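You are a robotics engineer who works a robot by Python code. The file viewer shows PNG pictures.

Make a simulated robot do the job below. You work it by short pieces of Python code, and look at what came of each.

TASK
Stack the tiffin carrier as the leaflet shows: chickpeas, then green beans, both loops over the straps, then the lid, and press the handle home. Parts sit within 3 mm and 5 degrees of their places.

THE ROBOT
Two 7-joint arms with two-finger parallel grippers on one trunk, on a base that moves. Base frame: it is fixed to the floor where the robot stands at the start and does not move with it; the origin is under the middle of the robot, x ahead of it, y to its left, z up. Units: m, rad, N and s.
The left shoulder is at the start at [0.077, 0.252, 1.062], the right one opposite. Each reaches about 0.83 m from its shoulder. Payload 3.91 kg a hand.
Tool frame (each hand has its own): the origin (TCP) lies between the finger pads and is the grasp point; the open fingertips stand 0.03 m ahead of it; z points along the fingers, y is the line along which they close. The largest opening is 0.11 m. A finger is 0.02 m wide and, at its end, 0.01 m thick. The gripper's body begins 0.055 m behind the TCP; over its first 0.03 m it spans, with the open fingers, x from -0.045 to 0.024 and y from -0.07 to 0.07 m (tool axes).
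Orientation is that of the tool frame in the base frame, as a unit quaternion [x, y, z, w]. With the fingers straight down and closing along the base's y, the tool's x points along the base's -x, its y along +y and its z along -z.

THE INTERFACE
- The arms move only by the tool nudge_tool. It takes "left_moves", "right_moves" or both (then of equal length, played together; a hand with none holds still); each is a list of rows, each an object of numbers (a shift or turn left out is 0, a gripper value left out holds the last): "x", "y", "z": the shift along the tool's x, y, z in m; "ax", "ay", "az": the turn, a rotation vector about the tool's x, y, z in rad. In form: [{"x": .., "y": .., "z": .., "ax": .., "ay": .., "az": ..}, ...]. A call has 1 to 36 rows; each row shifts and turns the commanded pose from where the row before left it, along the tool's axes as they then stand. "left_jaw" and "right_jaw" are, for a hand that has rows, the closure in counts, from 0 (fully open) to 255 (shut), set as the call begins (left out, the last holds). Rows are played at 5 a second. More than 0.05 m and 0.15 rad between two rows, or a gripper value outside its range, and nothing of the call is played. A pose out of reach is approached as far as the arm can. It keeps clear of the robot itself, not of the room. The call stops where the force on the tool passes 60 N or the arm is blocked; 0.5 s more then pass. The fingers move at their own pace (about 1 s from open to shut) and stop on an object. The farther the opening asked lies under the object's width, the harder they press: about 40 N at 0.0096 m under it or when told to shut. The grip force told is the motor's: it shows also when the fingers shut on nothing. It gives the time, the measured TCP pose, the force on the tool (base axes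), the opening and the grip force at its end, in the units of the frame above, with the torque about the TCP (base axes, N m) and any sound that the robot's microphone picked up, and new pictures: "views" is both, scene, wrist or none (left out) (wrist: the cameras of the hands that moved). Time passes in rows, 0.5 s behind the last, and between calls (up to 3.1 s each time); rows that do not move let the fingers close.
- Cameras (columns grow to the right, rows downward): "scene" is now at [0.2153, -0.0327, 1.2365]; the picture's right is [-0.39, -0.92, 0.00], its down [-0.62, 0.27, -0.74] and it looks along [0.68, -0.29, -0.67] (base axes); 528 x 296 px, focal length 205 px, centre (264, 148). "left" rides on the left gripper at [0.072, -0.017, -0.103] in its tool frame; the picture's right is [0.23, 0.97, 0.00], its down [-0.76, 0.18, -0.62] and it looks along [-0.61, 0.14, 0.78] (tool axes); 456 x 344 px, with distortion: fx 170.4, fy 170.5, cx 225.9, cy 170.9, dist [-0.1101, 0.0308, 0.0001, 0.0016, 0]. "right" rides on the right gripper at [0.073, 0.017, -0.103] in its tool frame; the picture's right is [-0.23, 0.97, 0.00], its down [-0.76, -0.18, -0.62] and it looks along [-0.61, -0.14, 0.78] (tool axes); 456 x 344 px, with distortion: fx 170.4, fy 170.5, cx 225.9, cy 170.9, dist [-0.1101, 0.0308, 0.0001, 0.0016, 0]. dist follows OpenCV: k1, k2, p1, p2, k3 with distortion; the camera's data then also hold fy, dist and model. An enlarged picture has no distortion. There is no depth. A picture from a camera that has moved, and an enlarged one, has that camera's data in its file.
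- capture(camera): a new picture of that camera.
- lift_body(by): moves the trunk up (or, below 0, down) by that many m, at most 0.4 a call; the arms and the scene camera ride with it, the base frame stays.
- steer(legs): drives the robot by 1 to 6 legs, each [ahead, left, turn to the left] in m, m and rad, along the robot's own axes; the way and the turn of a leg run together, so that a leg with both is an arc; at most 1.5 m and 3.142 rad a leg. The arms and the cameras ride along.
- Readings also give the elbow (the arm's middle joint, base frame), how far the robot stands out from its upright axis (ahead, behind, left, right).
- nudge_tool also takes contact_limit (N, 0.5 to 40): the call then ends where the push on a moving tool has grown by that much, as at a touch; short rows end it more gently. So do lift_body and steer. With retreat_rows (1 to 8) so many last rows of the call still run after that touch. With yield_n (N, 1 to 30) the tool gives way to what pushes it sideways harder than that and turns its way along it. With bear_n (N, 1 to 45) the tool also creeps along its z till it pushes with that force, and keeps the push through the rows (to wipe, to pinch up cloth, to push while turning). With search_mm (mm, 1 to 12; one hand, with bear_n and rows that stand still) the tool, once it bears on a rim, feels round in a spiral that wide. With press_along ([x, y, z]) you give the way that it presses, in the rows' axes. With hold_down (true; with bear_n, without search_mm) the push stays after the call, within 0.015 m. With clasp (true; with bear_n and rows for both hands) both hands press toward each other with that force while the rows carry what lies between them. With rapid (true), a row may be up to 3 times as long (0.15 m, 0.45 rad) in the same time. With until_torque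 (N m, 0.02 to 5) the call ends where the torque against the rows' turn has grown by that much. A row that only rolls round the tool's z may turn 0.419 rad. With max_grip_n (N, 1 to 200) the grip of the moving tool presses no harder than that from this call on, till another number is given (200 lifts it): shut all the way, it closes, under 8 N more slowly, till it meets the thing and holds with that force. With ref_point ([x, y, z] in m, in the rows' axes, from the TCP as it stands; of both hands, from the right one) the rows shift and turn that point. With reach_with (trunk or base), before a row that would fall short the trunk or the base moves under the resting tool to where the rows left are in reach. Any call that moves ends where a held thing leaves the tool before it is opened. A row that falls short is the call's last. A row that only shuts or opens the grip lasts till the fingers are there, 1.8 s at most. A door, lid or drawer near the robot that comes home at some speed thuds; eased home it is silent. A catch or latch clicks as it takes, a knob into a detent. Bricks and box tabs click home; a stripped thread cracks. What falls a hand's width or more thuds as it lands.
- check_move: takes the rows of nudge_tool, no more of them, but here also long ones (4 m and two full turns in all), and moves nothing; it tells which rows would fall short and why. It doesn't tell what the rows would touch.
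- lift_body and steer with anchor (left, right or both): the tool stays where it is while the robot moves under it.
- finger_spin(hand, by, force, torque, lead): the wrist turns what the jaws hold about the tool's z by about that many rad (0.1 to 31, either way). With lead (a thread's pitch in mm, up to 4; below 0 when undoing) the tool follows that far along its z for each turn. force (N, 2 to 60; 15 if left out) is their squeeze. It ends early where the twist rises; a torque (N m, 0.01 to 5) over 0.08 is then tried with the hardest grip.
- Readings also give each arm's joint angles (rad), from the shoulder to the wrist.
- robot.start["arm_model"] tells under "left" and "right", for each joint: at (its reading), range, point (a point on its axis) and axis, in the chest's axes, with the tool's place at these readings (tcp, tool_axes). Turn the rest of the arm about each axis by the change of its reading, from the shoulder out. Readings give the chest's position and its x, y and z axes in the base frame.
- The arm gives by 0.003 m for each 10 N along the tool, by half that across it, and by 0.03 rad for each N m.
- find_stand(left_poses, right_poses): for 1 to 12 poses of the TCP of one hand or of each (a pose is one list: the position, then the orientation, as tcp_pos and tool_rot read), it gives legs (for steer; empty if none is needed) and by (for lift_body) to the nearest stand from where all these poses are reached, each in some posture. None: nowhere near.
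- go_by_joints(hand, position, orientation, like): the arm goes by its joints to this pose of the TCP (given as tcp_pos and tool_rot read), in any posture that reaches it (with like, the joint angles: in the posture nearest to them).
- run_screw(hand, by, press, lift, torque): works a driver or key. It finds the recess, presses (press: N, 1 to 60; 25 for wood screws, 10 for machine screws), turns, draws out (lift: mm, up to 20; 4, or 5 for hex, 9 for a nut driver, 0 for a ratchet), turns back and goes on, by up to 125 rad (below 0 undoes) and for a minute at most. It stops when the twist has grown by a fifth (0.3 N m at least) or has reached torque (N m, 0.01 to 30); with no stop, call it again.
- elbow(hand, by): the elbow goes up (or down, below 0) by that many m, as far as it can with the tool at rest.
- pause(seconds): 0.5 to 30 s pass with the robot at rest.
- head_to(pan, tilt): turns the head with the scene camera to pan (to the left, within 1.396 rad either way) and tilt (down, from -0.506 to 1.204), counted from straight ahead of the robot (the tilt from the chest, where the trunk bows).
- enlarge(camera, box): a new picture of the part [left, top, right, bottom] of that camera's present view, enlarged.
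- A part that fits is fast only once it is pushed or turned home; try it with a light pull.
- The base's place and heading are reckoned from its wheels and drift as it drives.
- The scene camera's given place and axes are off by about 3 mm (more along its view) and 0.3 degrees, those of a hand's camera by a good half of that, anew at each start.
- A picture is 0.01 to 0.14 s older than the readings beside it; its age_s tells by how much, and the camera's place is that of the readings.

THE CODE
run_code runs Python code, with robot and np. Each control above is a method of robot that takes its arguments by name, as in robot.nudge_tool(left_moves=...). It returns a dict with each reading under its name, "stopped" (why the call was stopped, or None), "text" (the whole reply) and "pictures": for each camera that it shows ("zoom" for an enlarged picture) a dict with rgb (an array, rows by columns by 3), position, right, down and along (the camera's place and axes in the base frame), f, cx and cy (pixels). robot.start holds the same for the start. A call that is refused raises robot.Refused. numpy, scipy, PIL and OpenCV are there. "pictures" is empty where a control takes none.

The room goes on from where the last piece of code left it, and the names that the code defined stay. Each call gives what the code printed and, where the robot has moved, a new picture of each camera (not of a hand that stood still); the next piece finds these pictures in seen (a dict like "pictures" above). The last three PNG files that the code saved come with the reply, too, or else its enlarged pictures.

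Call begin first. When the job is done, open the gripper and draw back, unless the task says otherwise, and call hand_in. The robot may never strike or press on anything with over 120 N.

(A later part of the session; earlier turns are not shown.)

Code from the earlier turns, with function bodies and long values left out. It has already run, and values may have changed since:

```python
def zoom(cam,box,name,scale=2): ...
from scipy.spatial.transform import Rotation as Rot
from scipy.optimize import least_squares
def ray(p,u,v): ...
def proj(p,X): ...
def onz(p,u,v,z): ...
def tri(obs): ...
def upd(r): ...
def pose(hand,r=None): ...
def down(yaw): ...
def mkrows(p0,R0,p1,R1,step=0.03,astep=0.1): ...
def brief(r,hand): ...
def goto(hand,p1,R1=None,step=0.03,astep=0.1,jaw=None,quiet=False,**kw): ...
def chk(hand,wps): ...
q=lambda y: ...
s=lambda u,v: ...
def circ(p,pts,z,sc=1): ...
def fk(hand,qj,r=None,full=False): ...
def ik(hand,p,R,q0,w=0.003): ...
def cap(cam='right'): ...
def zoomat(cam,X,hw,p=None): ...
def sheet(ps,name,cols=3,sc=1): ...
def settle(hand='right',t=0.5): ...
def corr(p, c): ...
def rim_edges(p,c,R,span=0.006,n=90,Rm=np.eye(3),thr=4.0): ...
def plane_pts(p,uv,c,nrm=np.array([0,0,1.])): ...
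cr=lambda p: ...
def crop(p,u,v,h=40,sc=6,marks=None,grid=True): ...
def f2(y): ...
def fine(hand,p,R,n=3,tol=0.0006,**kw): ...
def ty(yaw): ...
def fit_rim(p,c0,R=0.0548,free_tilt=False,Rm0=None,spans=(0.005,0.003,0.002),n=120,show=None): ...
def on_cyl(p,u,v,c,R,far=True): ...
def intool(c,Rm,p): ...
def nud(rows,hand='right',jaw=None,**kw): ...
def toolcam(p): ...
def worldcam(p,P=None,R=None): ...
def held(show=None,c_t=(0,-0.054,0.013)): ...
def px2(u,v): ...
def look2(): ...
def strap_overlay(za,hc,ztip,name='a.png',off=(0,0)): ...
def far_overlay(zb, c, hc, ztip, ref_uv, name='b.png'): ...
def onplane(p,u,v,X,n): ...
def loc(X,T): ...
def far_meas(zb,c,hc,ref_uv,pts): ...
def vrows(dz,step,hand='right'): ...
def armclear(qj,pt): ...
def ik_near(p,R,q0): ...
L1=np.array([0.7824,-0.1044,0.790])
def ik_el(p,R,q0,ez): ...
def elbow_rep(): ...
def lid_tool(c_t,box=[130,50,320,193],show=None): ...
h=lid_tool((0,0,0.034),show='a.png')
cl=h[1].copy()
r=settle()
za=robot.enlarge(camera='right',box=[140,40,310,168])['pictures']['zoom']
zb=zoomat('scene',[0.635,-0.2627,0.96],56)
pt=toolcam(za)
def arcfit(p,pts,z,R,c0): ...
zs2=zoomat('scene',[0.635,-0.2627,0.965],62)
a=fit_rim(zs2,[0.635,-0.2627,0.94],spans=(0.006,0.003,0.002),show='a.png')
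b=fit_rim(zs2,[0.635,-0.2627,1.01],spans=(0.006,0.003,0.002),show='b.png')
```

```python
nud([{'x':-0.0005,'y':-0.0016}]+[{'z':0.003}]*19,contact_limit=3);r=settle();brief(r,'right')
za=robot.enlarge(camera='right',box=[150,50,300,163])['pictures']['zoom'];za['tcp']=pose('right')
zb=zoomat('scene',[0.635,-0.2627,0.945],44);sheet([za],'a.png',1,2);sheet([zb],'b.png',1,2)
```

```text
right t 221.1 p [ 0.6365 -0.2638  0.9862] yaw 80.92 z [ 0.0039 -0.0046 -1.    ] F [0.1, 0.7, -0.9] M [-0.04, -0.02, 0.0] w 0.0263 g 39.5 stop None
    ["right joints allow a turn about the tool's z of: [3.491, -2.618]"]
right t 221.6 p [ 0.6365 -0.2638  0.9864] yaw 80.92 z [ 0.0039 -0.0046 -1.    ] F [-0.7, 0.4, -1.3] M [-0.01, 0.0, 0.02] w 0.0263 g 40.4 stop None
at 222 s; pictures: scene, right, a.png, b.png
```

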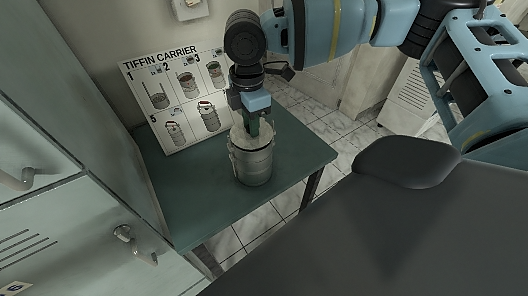

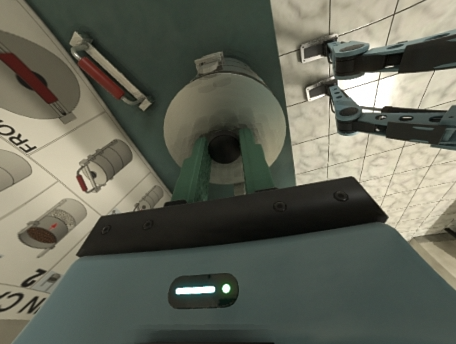

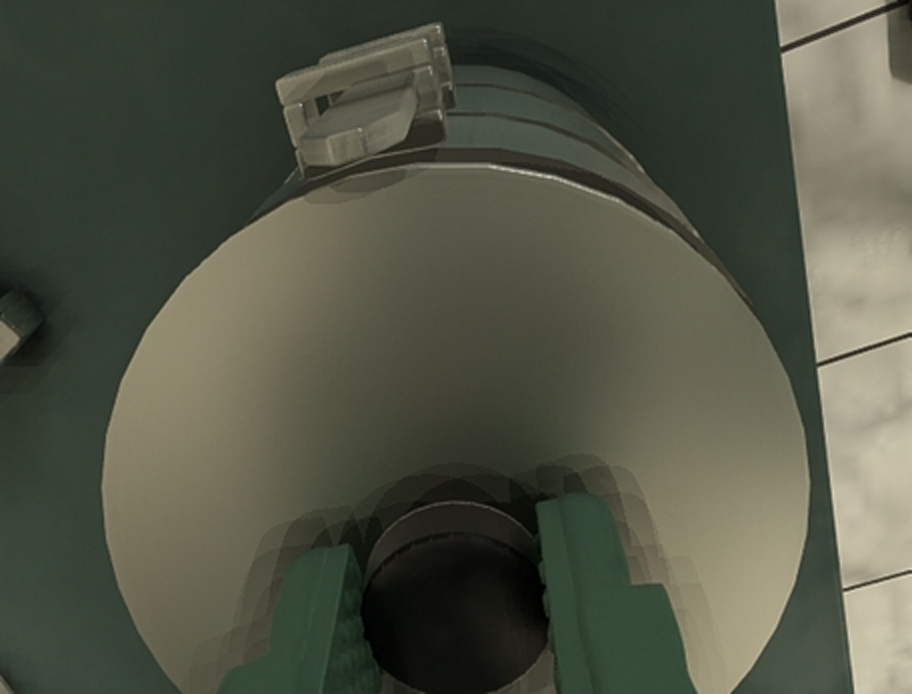

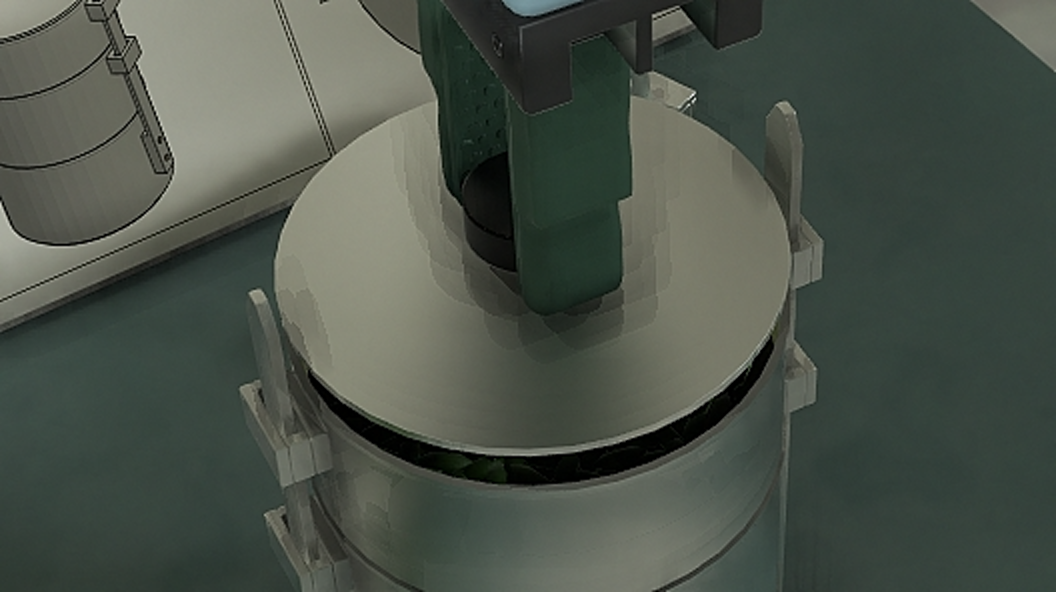

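```python
pt=toolcam(za)
print('tip',onz(pt,*px2(347,146),0.0139)-cl)
print('rim',arcfit(pt,[(252,220),(300,177),(470,147),(590,172),(680,228)],0.9864-0.9403,0.0548,[0,0]))
print('loop outer',onz(pt,*px2(276,80),0.9864-0.9362),onz(pt,*px2(428,37),0.9864-0.9362))
sheet([crop(za,228,100,h=150,sc=3,grid=False)],'a.png',1)
```

```text
tip [ 0.0601  0.0025 -0.0202]
rim (array([0.0002, 0.0001]), np.float64(0.0007092305085359268))
loop outer [ 0.0658 -0.0092  0.0502] [0.0658 0.0115 0.0502]
at 222 s; pictures: a.png
```

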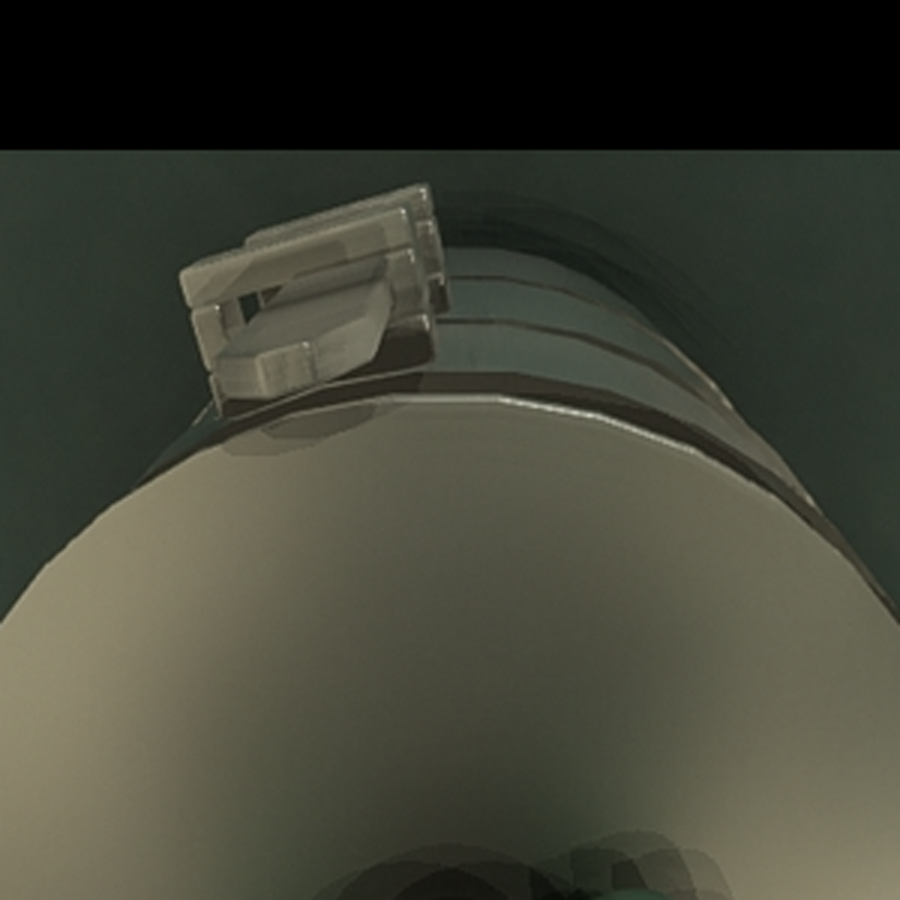

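```python
nud([{'y':0.0007}])
r=nud([{'z':0.0006}]*24,contact_limit=5);r=settle();brief(r,'right')
za=robot.enlarge(camera='right',box=[150,50,300,163])['pictures']['zoom'];za['tcp']=pose('right')
zb=zoomat('scene',[0.635,-0.2627,0.945],44);sheet([za],'a.png',1,2);sheet([zb],'b.png',1,2)
```

```text
right t 222.1 p [ 0.6353 -0.2634  0.9869] yaw 80.76 z [ 0.0041 -0.0018 -1.    ] F [-1.0, 0.0, -0.1] M [0.01, 0.02, 0.01] w 0.0263 g 40.5 stop None
    ["right joints allow a turn about the tool's z of: [3.491, -2.618]"]
right t 227.2 p [ 0.6351 -0.2625  0.977 ] yaw 80.92 z [-0.0026  0.003  -1.    ] F [0.9, -0.1, -0.1] M [0.05, 0.01, -0.02] w 0.0263 g 40.0 stop stopped in row 23 (right hand): the force on the tool changed by as much as was asked; the commanded pose now lies on the row's line, as far along as the tool got
    ["right joints allow a turn about the tool's z of: [3.491, -2.618]", "stopped in row 23 (right hand): the force on the tool changed by as much as was asked; the commanded pose now lies on the row's line, as far along as the tool got"]
right t 227.7 p [ 0.6351 -0.2625  0.977 ] yaw 80.92 z [-0.0026  0.003  -1.    ] F [-0.1, 0.1, 0.8] M [0.02, 0.05, -0.01] w 0.0263 g 39.9 stop None
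at 228 s; pictures: scene, right, a.png, b.png
```

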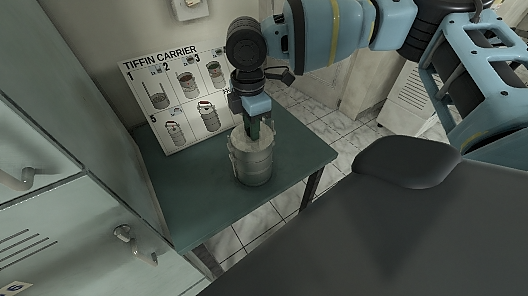

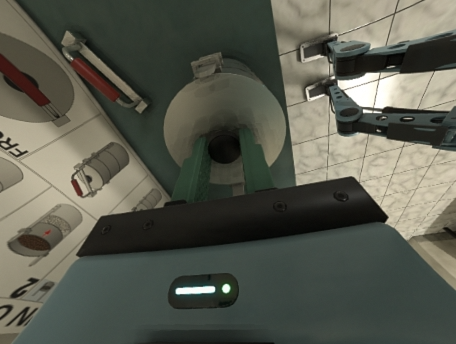

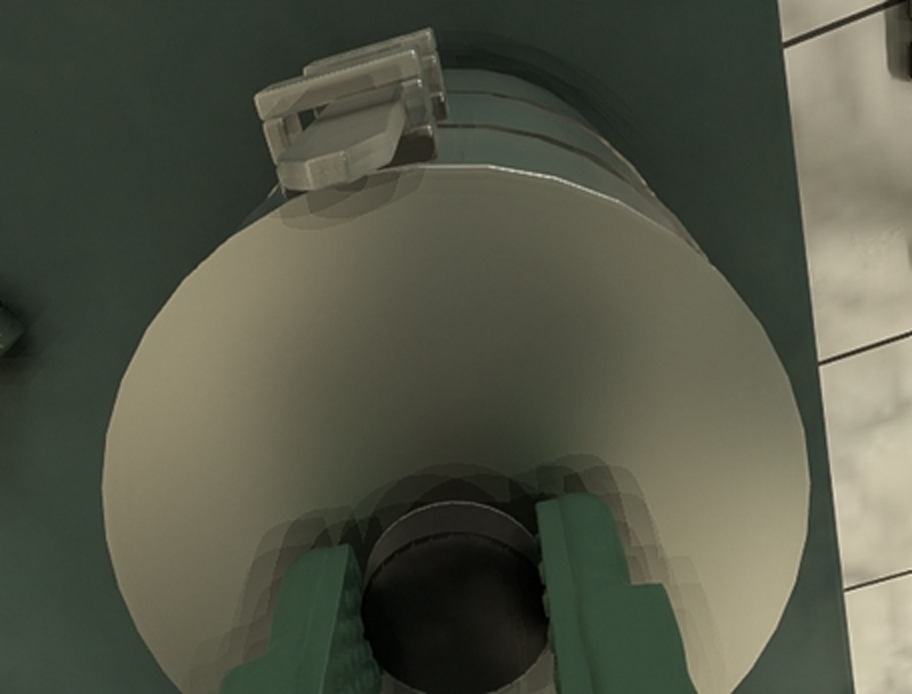

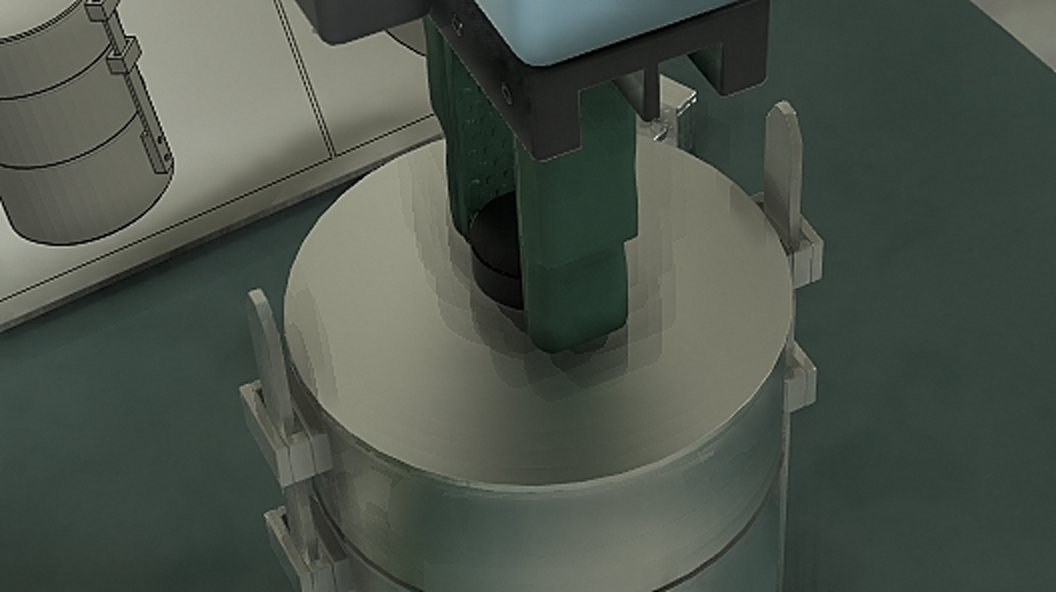

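```python
nud([{'z':0.0008}]*5+[{},{}])
nud([{'z':-0.0018}]*2+[{},{}])
nud([{}]*3,jaw=150)
r=nud(vrows(0.03,0.006),contact_limit=4)
r=goto('right',(0.635,-0.25,1.06),down(81),step=0.02);r=settle()
zB=zoomat('right',[0.634,-0.2625,0.94],85)
cB,RmB,q_=fit_rim(cr(zB),[0.635,-0.2625,0.942],free_tilt=True);print(cB,RmB[:,2],q_,fit_rim(worldcam(zB),cB)[0])
zb=zoomat('scene',[0.635,-0.2627,0.93],50);sheet([zB],'a.png',1,2);sheet([zb],'b.png',1,2)
```

```text
right t 229.1 p [ 0.6351 -0.2623  0.977 ] yaw 80.99 z [-0.0026  0.003  -1.    ] F [-2.7, -2.5, 9.7] M [0.03, 0.15, 0.06] w 0.0263 g 40.1 stop None
    ["right joints allow a turn about the tool's z of: [3.491, -2.618]"]
right t 230.0 p [ 0.635  -0.2623  0.977 ] yaw 80.92 z [-0.0026  0.003  -1.    ] F [0.3, 0.1, 0.7] M [0.02, 0.01, 0.03] w 0.0263 g 39.6 stop None
    ["right joints allow a turn about the tool's z of: [3.491, -2.618]"]
right t 231.4 p [ 0.6348 -0.2622  0.977 ] yaw 80.92 z [ 0.0067 -0.0048 -1.    ] F [0.7, -0.2, -1.0] M [0.04, 0.02, 0.01] w 0.0458 g 0.0 stop None
    ["right joints allow a turn about the tool's z of: [3.491, -2.618]"]
right t 233.0 p [ 0.6374 -0.2618  1.0068] yaw 80.92 z [ 0.0067 -0.0048 -1.    ] F [-0.6, 0.2, 0.9] M [-0.01, -0.03, -0.01] w 0.0458 g 0.1 stop None
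    ["right joints allow a turn about the tool's z of: [3.491, -2.618]"]
right t 234.2 p [ 0.6333 -0.2505  1.0593] yaw 80.92 z [-0.0082  0.0035 -1.    ] F [0.3, -0.7, -0.2] M [0.04, 0.02, 0.0] w 0.0458 g 0.1 stop None
    ["right joints allow a turn about the tool's z of: [3.491, -2.618]"]
[ 0.637  -0.2629  0.9437] [-0.004  -0.0044  1.    ] (120, 114, 0.054751267444592966) [ 0.636  -0.2631  0.9424]
at 235 s; pictures: scene, right, a.png, b.png
```

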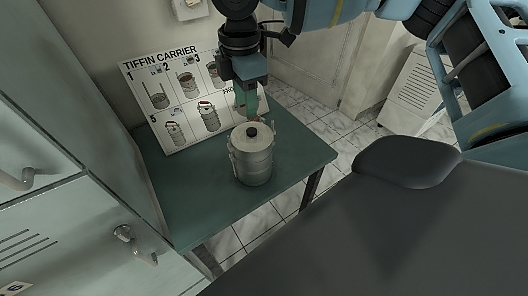

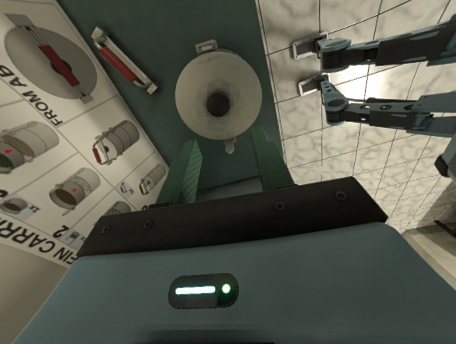

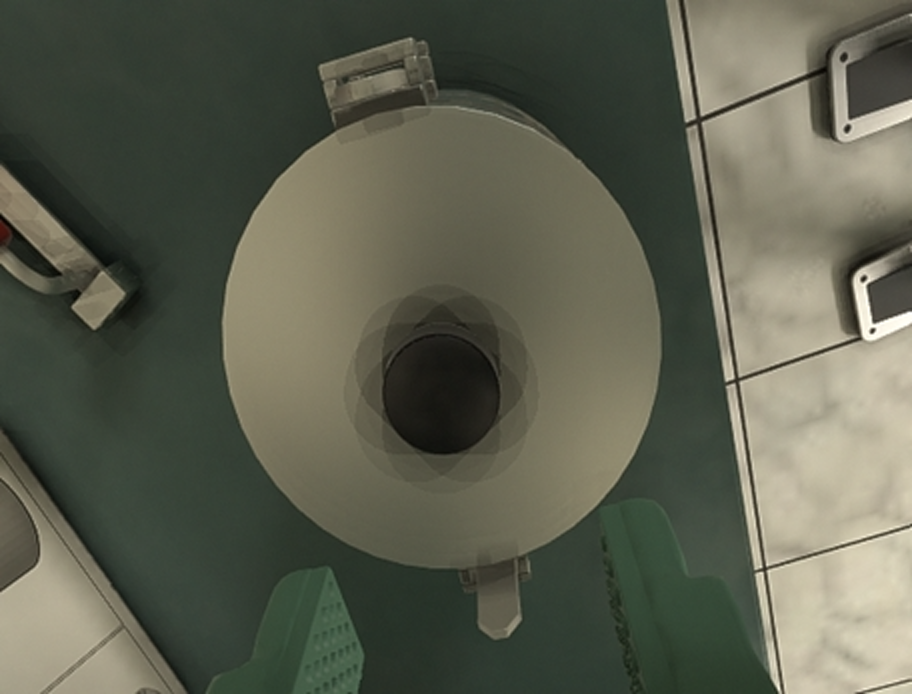

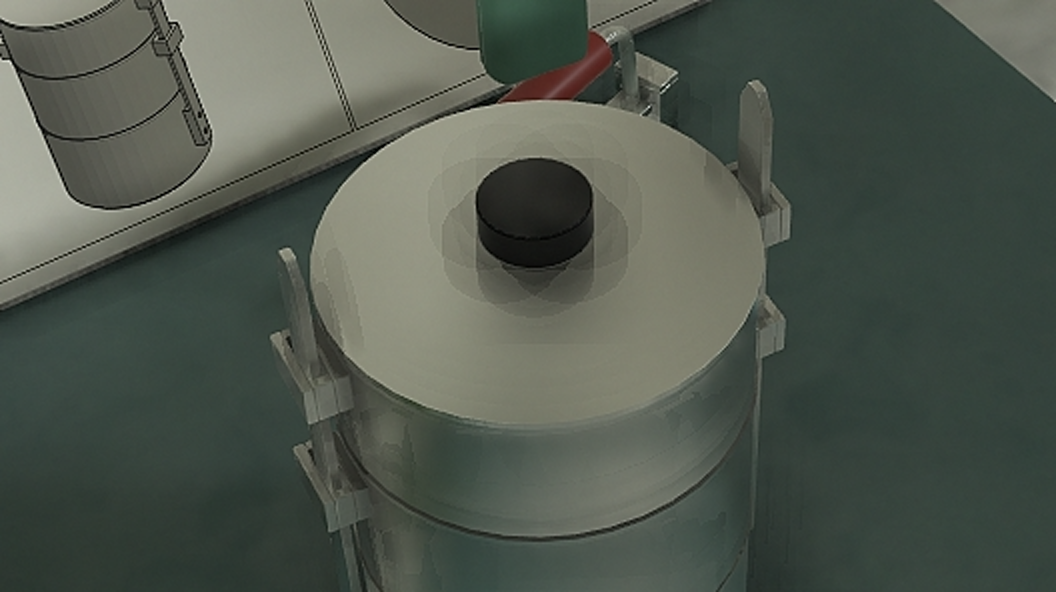

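```python
H0=np.array([0.785,-0.365,0.815])
HV=[]
for p,yw in [((0.74,-0.38,1.03),60),((0.75,-0.38,0.96),15),((0.775,-0.36,0.95),105)]:
    r=goto('right',p,down(yw),step=0.015,astep=0.08,quiet=True);r=settle();brief(r,'right');elbow_rep()
    HV.append(zoomat('right',H0,55))
sheet([HV[0]],'a.png',1,2);sheet([HV[1]],'b.png',1,2);sheet([HV[2]],'c.png',1,2)
```

```text
right t 238.1 p [ 0.7391 -0.3804  1.0308] yaw 60.00 z [ 0.002  -0.0035 -1.    ] F [-0.3, 0.6, 0.2] M [-0.05, -0.01, -0.01] w 0.0458 g 0.1 stop None
elbow [0.4535, -0.4932, 1.2159] [2.307, 0.815, -1.833, 1.312, 1.77, -1.574, -0.576] clear 0.319 0.269
right t 240.9 p [ 0.752  -0.3799  0.9604] yaw 15.06 z [-0.004  -0.0005 -1.    ] F [-0.5, 0.3, -0.1] M [-0.01, 0.03, 0.01] w 0.0458 g 0.0 stop None
elbow [0.4657, -0.4889, 1.1792] [2.224, 0.791, -1.88, 1.276, 1.751, -1.452, 0.19] clear 0.274 0.217
right t 245.8 p [ 0.7747 -0.3599  0.948 ] yaw 105.21 z [-0.0032  0.0024 -1.    ] F [-0.4, 0.6, 0.2] M [0.0, 0.02, 0.0] w 0.0458 g 0.2 stop None
elbow [0.4858, -0.4641, 1.1679] [2.166, 0.702, -1.824, 1.162, 1.733, -1.459, -1.396] clear 0.260 0.203
at 246 s; pictures: scene, right, a.png, b.png, c.png
```

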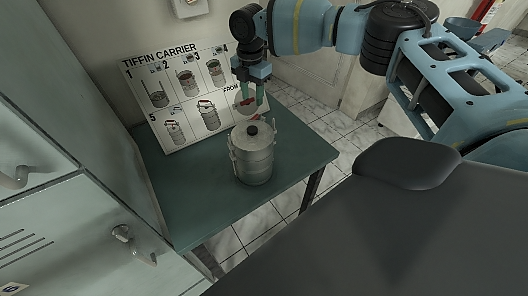

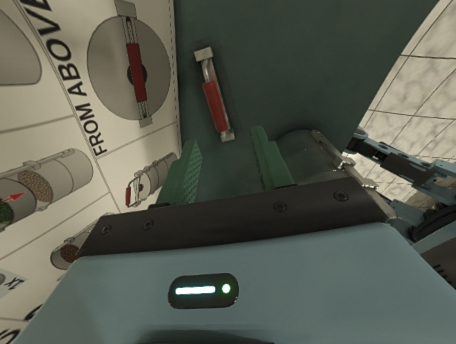

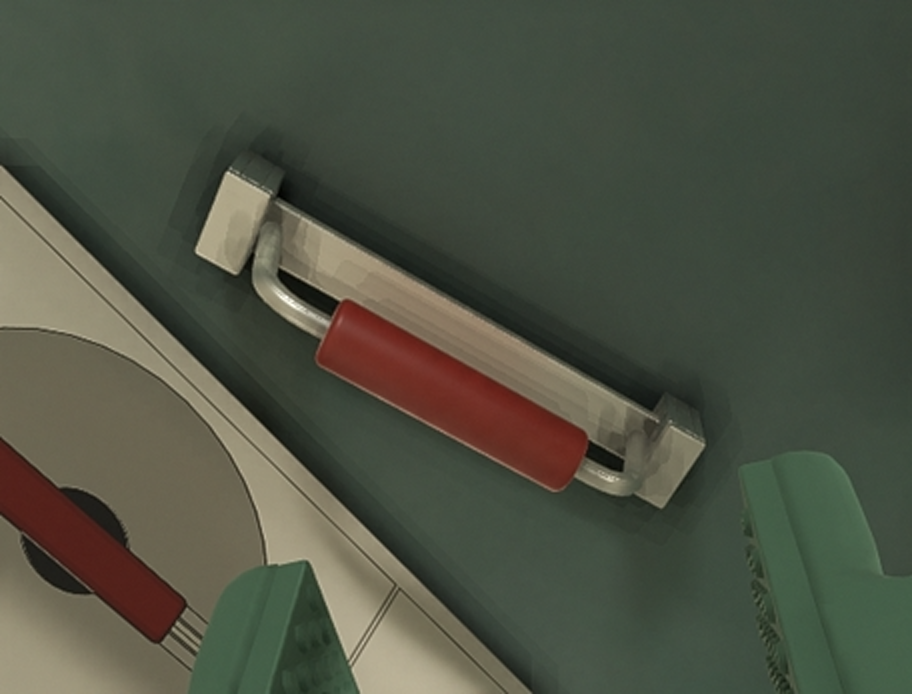

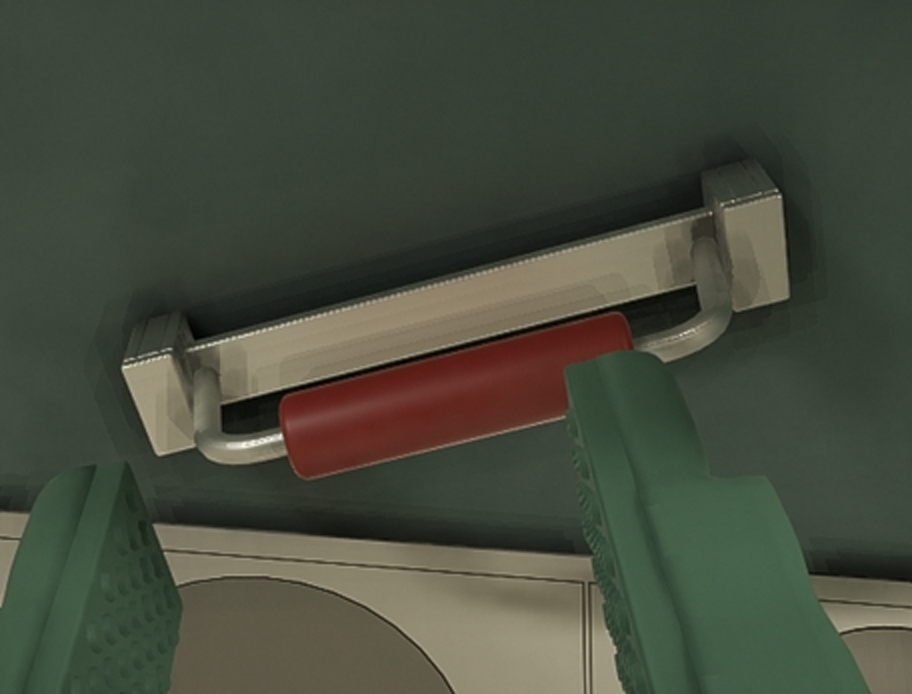

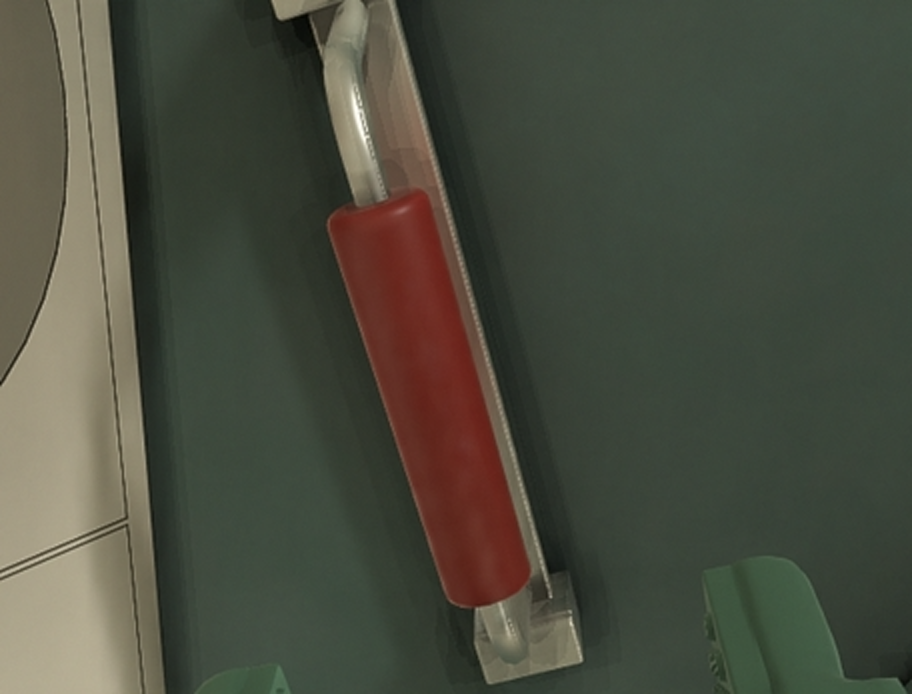

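```python
HC=[cr(p) for p in HV]
def T(*o):
    X,e=tri([(HC[i],*px2(u,v)) for i,u,v in o]);return X,e
pts_={'Ron':T((0,229,168),(1,121,363)),'Rof':T((0,194,250),(1,156,456)),'Rin':T((0,273,192),(1,175,350)),'Rif':T((0,238,275),(2,277,21)),
'Lon':T((0,705,443),(1,782,192),(2,583,662)),'Lof':T((0,664,508),(1,789,297),(2,487,684)),'Lin':T((0,668,422),(1,721,205)),
'g1':T((0,329,332),(1,290,437),(2,379,205)),'g2':T((0,574,460),(2,487,590)),'barR':T((0,277,198),(1,186,350)),'barL':T((0,660,420),(1,714,210),(2,552,598))}
for k,v in pts_.items():print(k,v)
Rm_=(pts_['Ron'][0]+pts_['Rof'][0])/2;Lm_=(pts_['Lon'][0]+pts_['Lof'][0])/2
Hc=(Rm_+Lm_)/2;print(Hc,np.linalg.norm(Lm_-Rm_),np.degrees(np.arctan2(*(Lm_-Rm_)[[1,0]])))
for i,(a,b,c_,d) in enumerate([((229,168),(194,250),(705,443),(664,508)),((121,363),(156,456),(782,192),(789,297))]):
    for z in(0.803,0.806):
        Q=np.array([onz(HC[i],*px2(*p),z) for p in(a,b,c_,d)]);dd=Q[2:].mean(0)-Q[:2].mean(0);print(i,z,Q.mean(0),np.linalg.norm(dd),np.degrees(np.arctan2(dd[1],dd[0])),np.linalg.norm(Q[0]-Q[1]))
for z in(0.783,0.786,0.789):print(z,onz(HC[1],*px2(133,323),z)-onz(HC[1],*px2(121,363),0.805),onz(HC[1],*px2(756,158),z)-onz(HC[1],*px2(782,192),0.805))
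```

```text
Ron (array([ 0.7925, -0.4282,  0.8103]), [0.0005, 0.0005])
Rof (array([ 0.8124, -0.4226,  0.8105]), [0.0004, 0.0004])
Rin (array([ 0.7903, -0.4179,  0.8078]), [0.0002, 0.0002])
Rif (array([ 0.8141, -0.4109,  0.7988]), [0.0001, 0.0001])
Lon (array([ 0.7569, -0.3031,  0.8056]), [0.0006, 0.0014, 0.0014])
Lof (array([ 0.7766, -0.2968,  0.8053]), [0.0011, 0.0017, 0.0013])
Lin (array([ 0.7581, -0.3162,  0.8109]), [0.0007, 0.0007])
g1 (array([ 0.7948, -0.3927,  0.8361]), [0.0007, 0.0016, 0.001])
g2 (array([ 0.7777, -0.3298,  0.83  ]), [0.001, 0.001])
barR (array([ 0.7918, -0.4163,  0.804 ]), [0.0001, 0.0001])
barL (array([ 0.7636, -0.3124,  0.7958]), [0.0007, 0.0014, 0.0012])
[ 0.7846 -0.3627  0.8079] 0.13049776654730907 105.89852672911512
0 0.803 [ 0.7861 -0.3617  0.803 ] 0.13230568866285392 107.0531948599503 0.021115410370977295
0 0.806 [ 0.7852 -0.3623  0.806 ] 0.13110801135194416 107.05319485995028 0.02092426630024652
1 0.803 [ 0.7864 -0.3638  0.803 ] 0.13179123001319334 106.97229211802961 0.021414652310653363
1 0.806 [ 0.7852 -0.364   0.806 ] 0.1302670451918425 106.97229211802963 0.02116698872937302
0.783 [ 0.0007 -0.0006 -0.022 ] [ 0.0003  0.0002 -0.022 ]
0.786 [-0.0005 -0.0001 -0.019 ] [-0.0006 -0.0007 -0.019 ]
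0.789 [-0.0018  0.0004 -0.016 ] [-0.0014 -0.0015 -0.016 ]
at 246 s; pictures: none, as the robot has not moved
```

```python
r=goto('right',(0.7857,-0.363,0.885),down(107),step=0.005,jaw=170,contact_limit=4);r=settle();brief(r,'right');elbow_rep()
za=robot.enlarge(camera='right',box=[130,40,310,176])['pictures']['zoom'];za['tcp']=pose('right')
sheet([za],'a.png',1,2)
```

```text
right t 248.8 p [ 0.7863 -0.3627  0.8857] yaw 106.83 z [ 0.0048 -0.0036 -1.    ] F [-0.4, 0.1, -0.2] M [0.04, 0.0, -0.01] w 0.0366 g 0.1 stop None
    ["right joints allow a turn about the tool's z of: [4.538, -1.396]"]
right t 249.3 p [ 0.7861 -0.3628  0.8859] yaw 106.83 z [ 0.0064 -0.0048 -1.    ] F [-0.2, 0.0, 0.1] M [-0.02, 0.02, 0.0] w 0.0366 g 0.0 stop None
elbow [0.4963, -0.4527, 1.1352] [2.042, 0.653, -1.813, 1.056, 1.689, -1.365, -1.471] clear 0.232 0.162
at 249 s; pictures: scene, right, a.png
```

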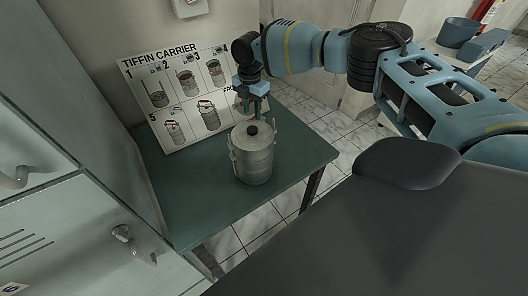

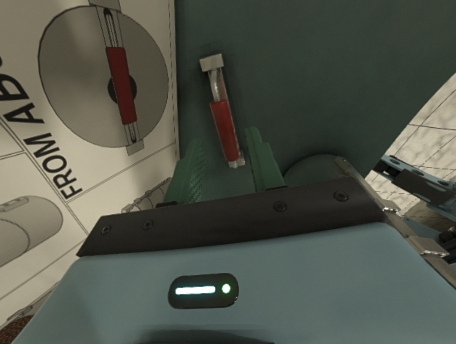

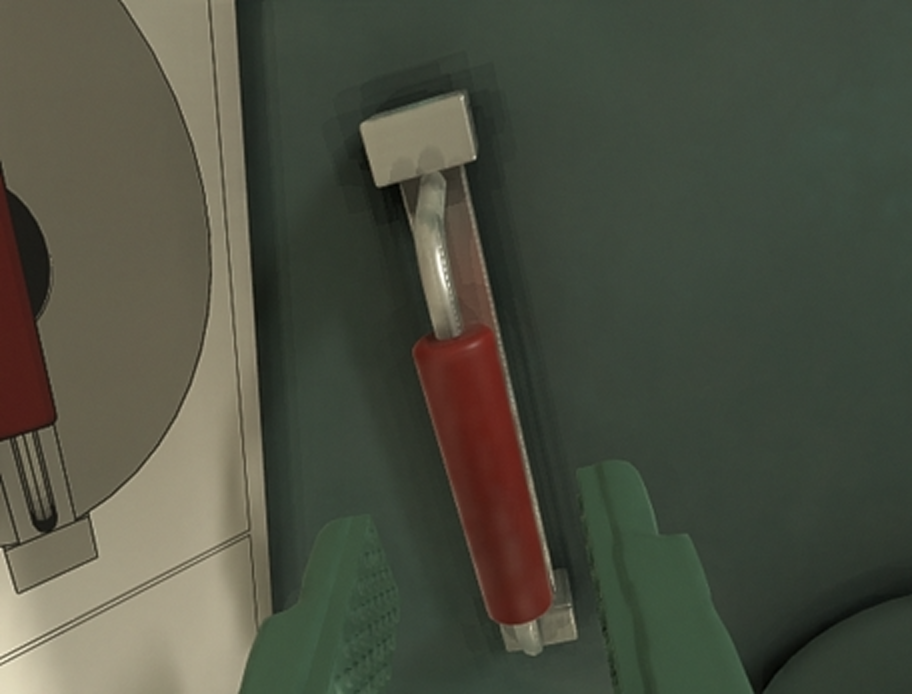

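```python
HL=0.06565;HW=0.0104;HT=0.0109
HM=np.array([[HL,-HW,0],[HL,HW,0],[HL-HT,HW,0],[HL-HT,-HW,0],[-HL,-HW,0],[-HL,HW,0]])
def fit_handle(p,uv,z0,tilt=False):
    pt=toolcam(p);idx=[i for i,u in enumerate(uv) if u is not None];U=np.array([px2(*uv[i]) for i in idx])
    def f(v):
        Rr=Rot.from_rotvec([0,v[4] if tilt else 0,v[3]]);return (proj(pt,Rr.apply(HM[idx])+v[:3])-U).ravel()
    s=least_squares(f,[0,0,z0,0,0],x_scale=0.001);print('handle in tool mm',s.x[:3]*1000,'yaw,pitch deg',np.degrees(s.x[3:]),'res',s.fun.round(1));return s.x
uv=[(359,124),(464,94),(478,158),(377,188),(507,652),(578,638)]
v=fit_handle(za,uv,0.08);v2=fit_handle(za,uv,0.08,True)
pt=toolcam(za)
for z in(0.047,0.05,0.053):print(z,[onz(pt,*px2(u,w),z)[:2]*1000 for u,w in[(413,355),(495,340),(487,612),(552,598)]])
print([onz(pt,*px2(u,w),v[2]+0.005)[:2]*1000 for u,w in[(400,184),(464,166)]])
```

```text
handle in tool mm [-1.4891  0.9692 81.0978] yaw,pitch deg [-0.3105  0.    ] res [ 0.  -0.1 -0.  -0.5 -0.1  0.8  0.  -0.1  0.2 -0.2 -0.1  0.1]
handle in tool mm [-1.526   0.9395 81.4268] yaw,pitch deg [-0.333  -0.2772] res [ 0.1 -0.1 -0.1 -0.5 -0.2  0.7  0.1 -0.2  0.2 -0.2 -0.1  0.2]
0.047 [array([29.7642, -6.6297]), array([28.9353,  8.6781]), array([-29.2332,  -6.4088]), array([-28.8503,   8.8074])]
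0.05 [array([28.927 , -7.1007]), array([28.0815,  8.513 ]), array([-31.249 ,  -6.8753]), array([-30.8584,   8.6448])]
0.053 [array([28.0897, -7.5716]), array([27.2277,  8.3478]), array([-33.2648,  -7.3418]), array([-32.8665,   8.4823])]
[array([52.2855, -5.6534]), array([52.3662,  7.919 ])]
at 249 s; pictures: none, as the robot has not moved
```

```python
nud([{'x':-0.0015,'y':0.0008,'az':-0.0054}]+[{'z':0.003}]*13,contact_limit=4);r=settle();brief(r,'right');elbow_rep()
HB=[130,40,310,190]
def hz(name='a.png'):
    z=robot.enlarge(camera='right',box=[120,42,320,193])['pictures']['zoom'];z['tcp']=pose('right');sheet([z],name,1,2);return z
z0_=hz('a.png')
nud([{}]*3,jaw=208)
nud([{}]*5,jaw=255)
nud([{'z':-0.004}]*6);r=settle();brief(r,'right')
z1_=hz('b.png')
```

```text
right t 252.5 p [ 0.7844 -0.3633  0.8478] yaw 107.31 z [ 0.0032 -0.0024 -1.    ] F [0.2, 0.6, 0.4] M [0.01, 0.0, 0.05] w 0.0366 g 0.0 stop None
    ["right joints allow a turn about the tool's z of: [4.538, -1.396]"]
right t 253.0 p [ 0.7844 -0.3632  0.8478] yaw 107.31 z [ 0.0032 -0.0024 -1.    ] F [0.1, -0.2, 0.4] M [-0.03, -0.01, 0.0] w 0.0366 g 0.0 stop None
elbow [0.4983, -0.4442, 1.1176] [1.979, 0.635, -1.833, 1.031, 1.682, -1.295, -1.485] clear 0.215 0.137
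right t 253.9 p [ 0.7844 -0.3632  0.8479] yaw 107.31 z [ 0.0032 -0.0024 -1.    ] F [-0.4, 0.6, 0.4] M [0.01, 0.04, 0.0] w 0.0206 g 0.1 stop None
    ["right joints allow a turn about the tool's z of: [4.538, -1.396]"]
right t 255.3 p [ 0.7844 -0.3632  0.8479] yaw 107.31 z [ 0.0032 -0.0024 -1.    ] F [-0.1, 0.5, 0.1] M [0.02, -0.01, 0.0] w 0.0148 g 40.2 stop None
    ["right joints allow a turn about the tool's z of: [4.538, -1.396]"]
right t 256.9 p [ 0.7847 -0.3621  0.8702] yaw 107.31 z [ 0.0032 -0.0024 -1.    ] F [-0.2, -0.6, -0.2] M [0.0, -0.02, -0.02] w 0.0148 g 39.4 stop None
    ["right joints allow a turn about the tool's z of: [4.538, -1.396]"]
right t 257.4 p [ 0.7847 -0.3621  0.8701] yaw 107.31 z [ 0.0032 -0.0024 -1.    ] F [0.2, 0.5, -1.1] M [0.02, -0.02, -0.02] w 0.0148 g 39.7 stop None
at 257 s; pictures: scene, right, a.png, b.png
```

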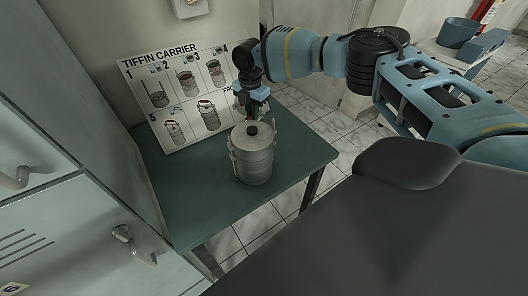

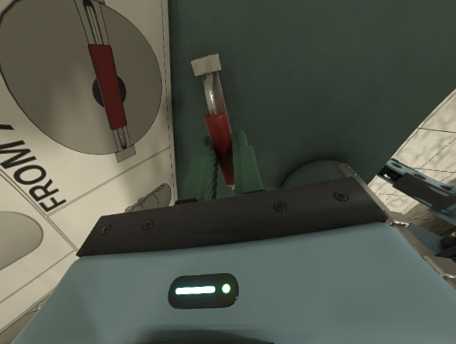

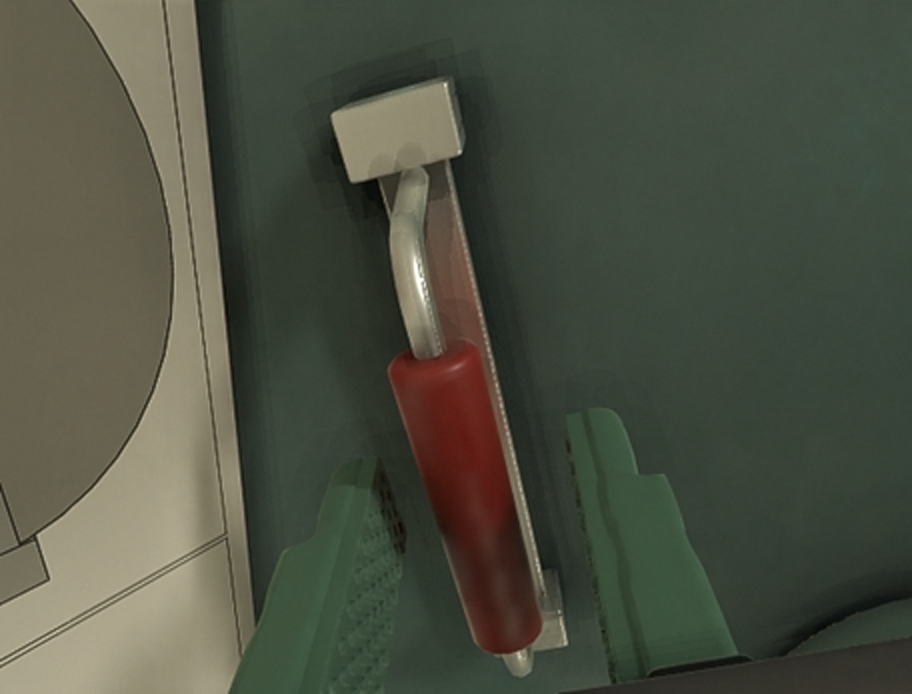

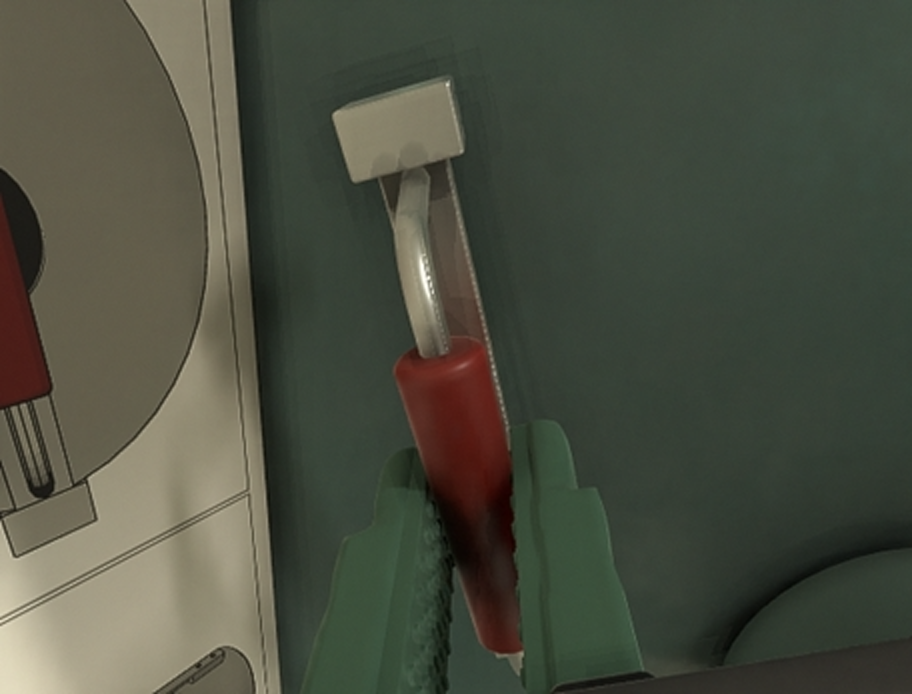

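```python
v0=fit_handle(z0_,[(331,115),(446,81),(461,151),(351,183),None,(568,644)],0.042)
zc=robot.enlarge(camera='right',box=[170,45,246,102])['pictures']['zoom'];sheet([zc],'a.png',1,2)
for z_,pp in((z0_,[(388,375),(481,355),(478,640),(542,625)]),(z1_,[(395,375),(488,355),(480,640),None])):
    print([onz(toolcam(z_),*px2(*p),v0[2]-0.029)[:2]*1000 for p in pp if p])
for z_,pp in((z0_,[(331,115),(446,81),(461,151),(351,183)]),(z1_,[(332,113),(447,79),(462,151),(353,184)])):
    print([onz(toolcam(z_),*px2(*p),v0[2])[:2]*1000 for p in pp if p])
zb=zoomat('scene',[0.785,-0.363,0.85],44);sheet([zb],'b.png',1,2)
```

```text
handle in tool mm [ 0.5121 -1.0807 43.9076] yaw,pitch deg [0.0149 0.    ] res [-0.8 -0.8  0.2 -0.6  0.7  1.4 -0.   0.5  0.  -0.7]
[array([30.0452, -9.4608]), array([29.7978,  6.7676]), array([-32.7458,  -8.7256]), array([-31.6387,   6.0312])]
[array([29.7746, -8.2996]), array([29.5318,  7.9096]), array([-32.8484,  -8.2894])]
[array([ 65.8892, -11.2603]), array([66.019,  9.237]), array([55.7149,  9.2047]), array([ 55.4112, -11.4078])]
[array([ 66.1202, -10.9907]), array([66.2443,  9.4711]), array([55.675 ,  9.3768]), array([ 55.1792, -11.1094])]
at 257 s; pictures: a.png, b.png
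```

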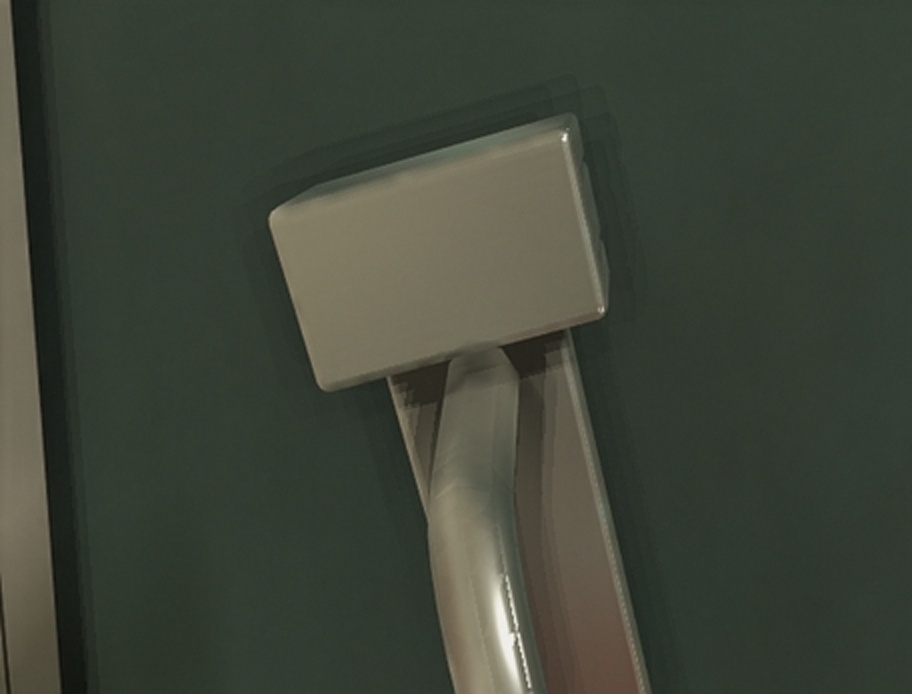

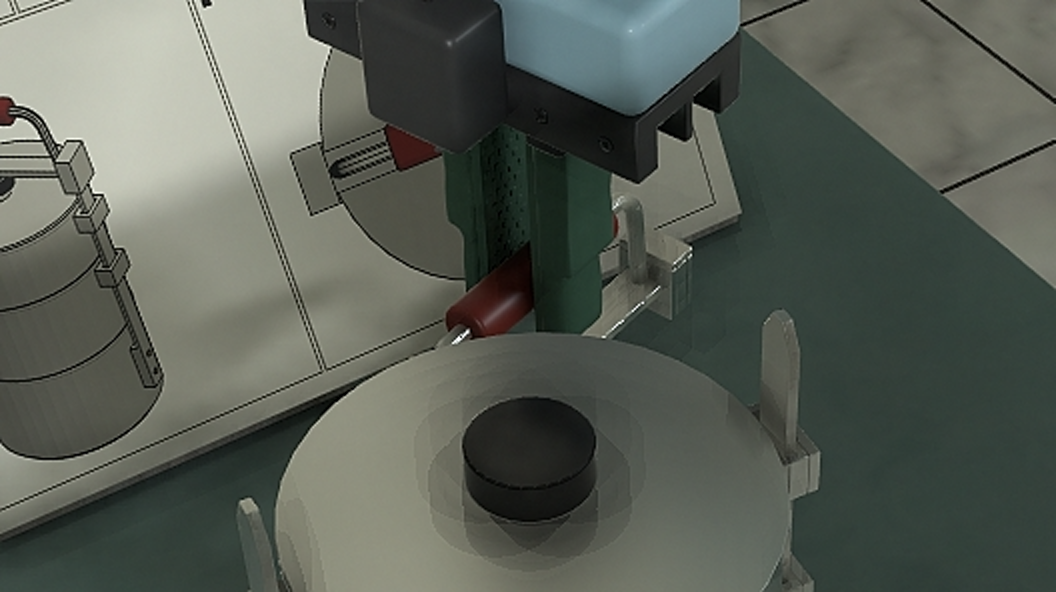

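```python
Ho=np.array([0.0006,-0.0008,0.0439]);RH=Rot.from_rotvec([0.031,0,0])
P,R=pose('right')
r=goto('right',(P[0]-0.01,P[1],1.075),down(107),step=0.015);elbow_rep()
Rg=down(81.0)*RH.inv();print(Rg.apply(RH.apply([0,0,1])))
Pg=np.array([0.6345,-0.2627,0])-Rg.apply(Ho)
r=goto('right',(Pg[0]+0.02,Pg[1]-0.003,1.075),Rg,step=0.012,astep=0.06);r=settle()
r=goto('right',(Pg[0]+0.02,Pg[1]-0.003,1.055),Rg,step=0.005);r=settle();brief(r,'right')
za=robot.enlarge(camera='right',box=[178,40,254,97])['pictures']['zoom'];za['tcp']=pose('right')
zb=zoomat('scene',[0.64,-0.2627,0.98],48);sheet([za],'a.png',1,2);sheet([zb],'b.png',1,2)
```

```text
right t 260.6 p [ 0.7739 -0.3615  1.0762] yaw 106.83 z [-0.0032  0.0024 -1.    ] F [-0.1, 0.4, -0.4] M [-0.02, -0.01, 0.0] w 0.0148 g 40.1 stop None
    ["right joints allow a turn about the tool's z of: [4.538, -1.396]"]
elbow [0.4833, -0.4508, 1.2213] [2.309, 0.658, -1.728, 1.058, 1.763, -1.7, -1.468] clear 0.346 0.293
[ 0.  0. -1.]
right t 263.6 p [ 0.6544 -0.2654  1.0744] yaw 80.91 z [-0.0249  0.0077 -0.9997] F [0.3, -0.6, -0.9] M [-0.02, -0.03, 0.02] w 0.0148 g 39.4 stop None
    ["right joints allow a turn about the tool's z of: [3.665, -2.443]"]
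right t 265.3 p [ 0.6561 -0.2669  1.0547] yaw 81.08 z [-0.0249  0.0076 -0.9997] F [0.0, -0.1, -1.0] M [0.01, -0.02, 0.0] w 0.0148 g 40.2 stop None
    ["right joints allow a turn about the tool's z of: [3.665, -2.443]"]
right t 265.8 p [ 0.6559 -0.2669  1.0546] yaw 81.08 z [-0.0249  0.0076 -0.9997] F [-0.8, -0.2, 0.1] M [-0.02, 0.02, -0.01] w 0.0148 g 40.2 stop None
at 266 s; pictures: scene, right, a.png, b.png
```

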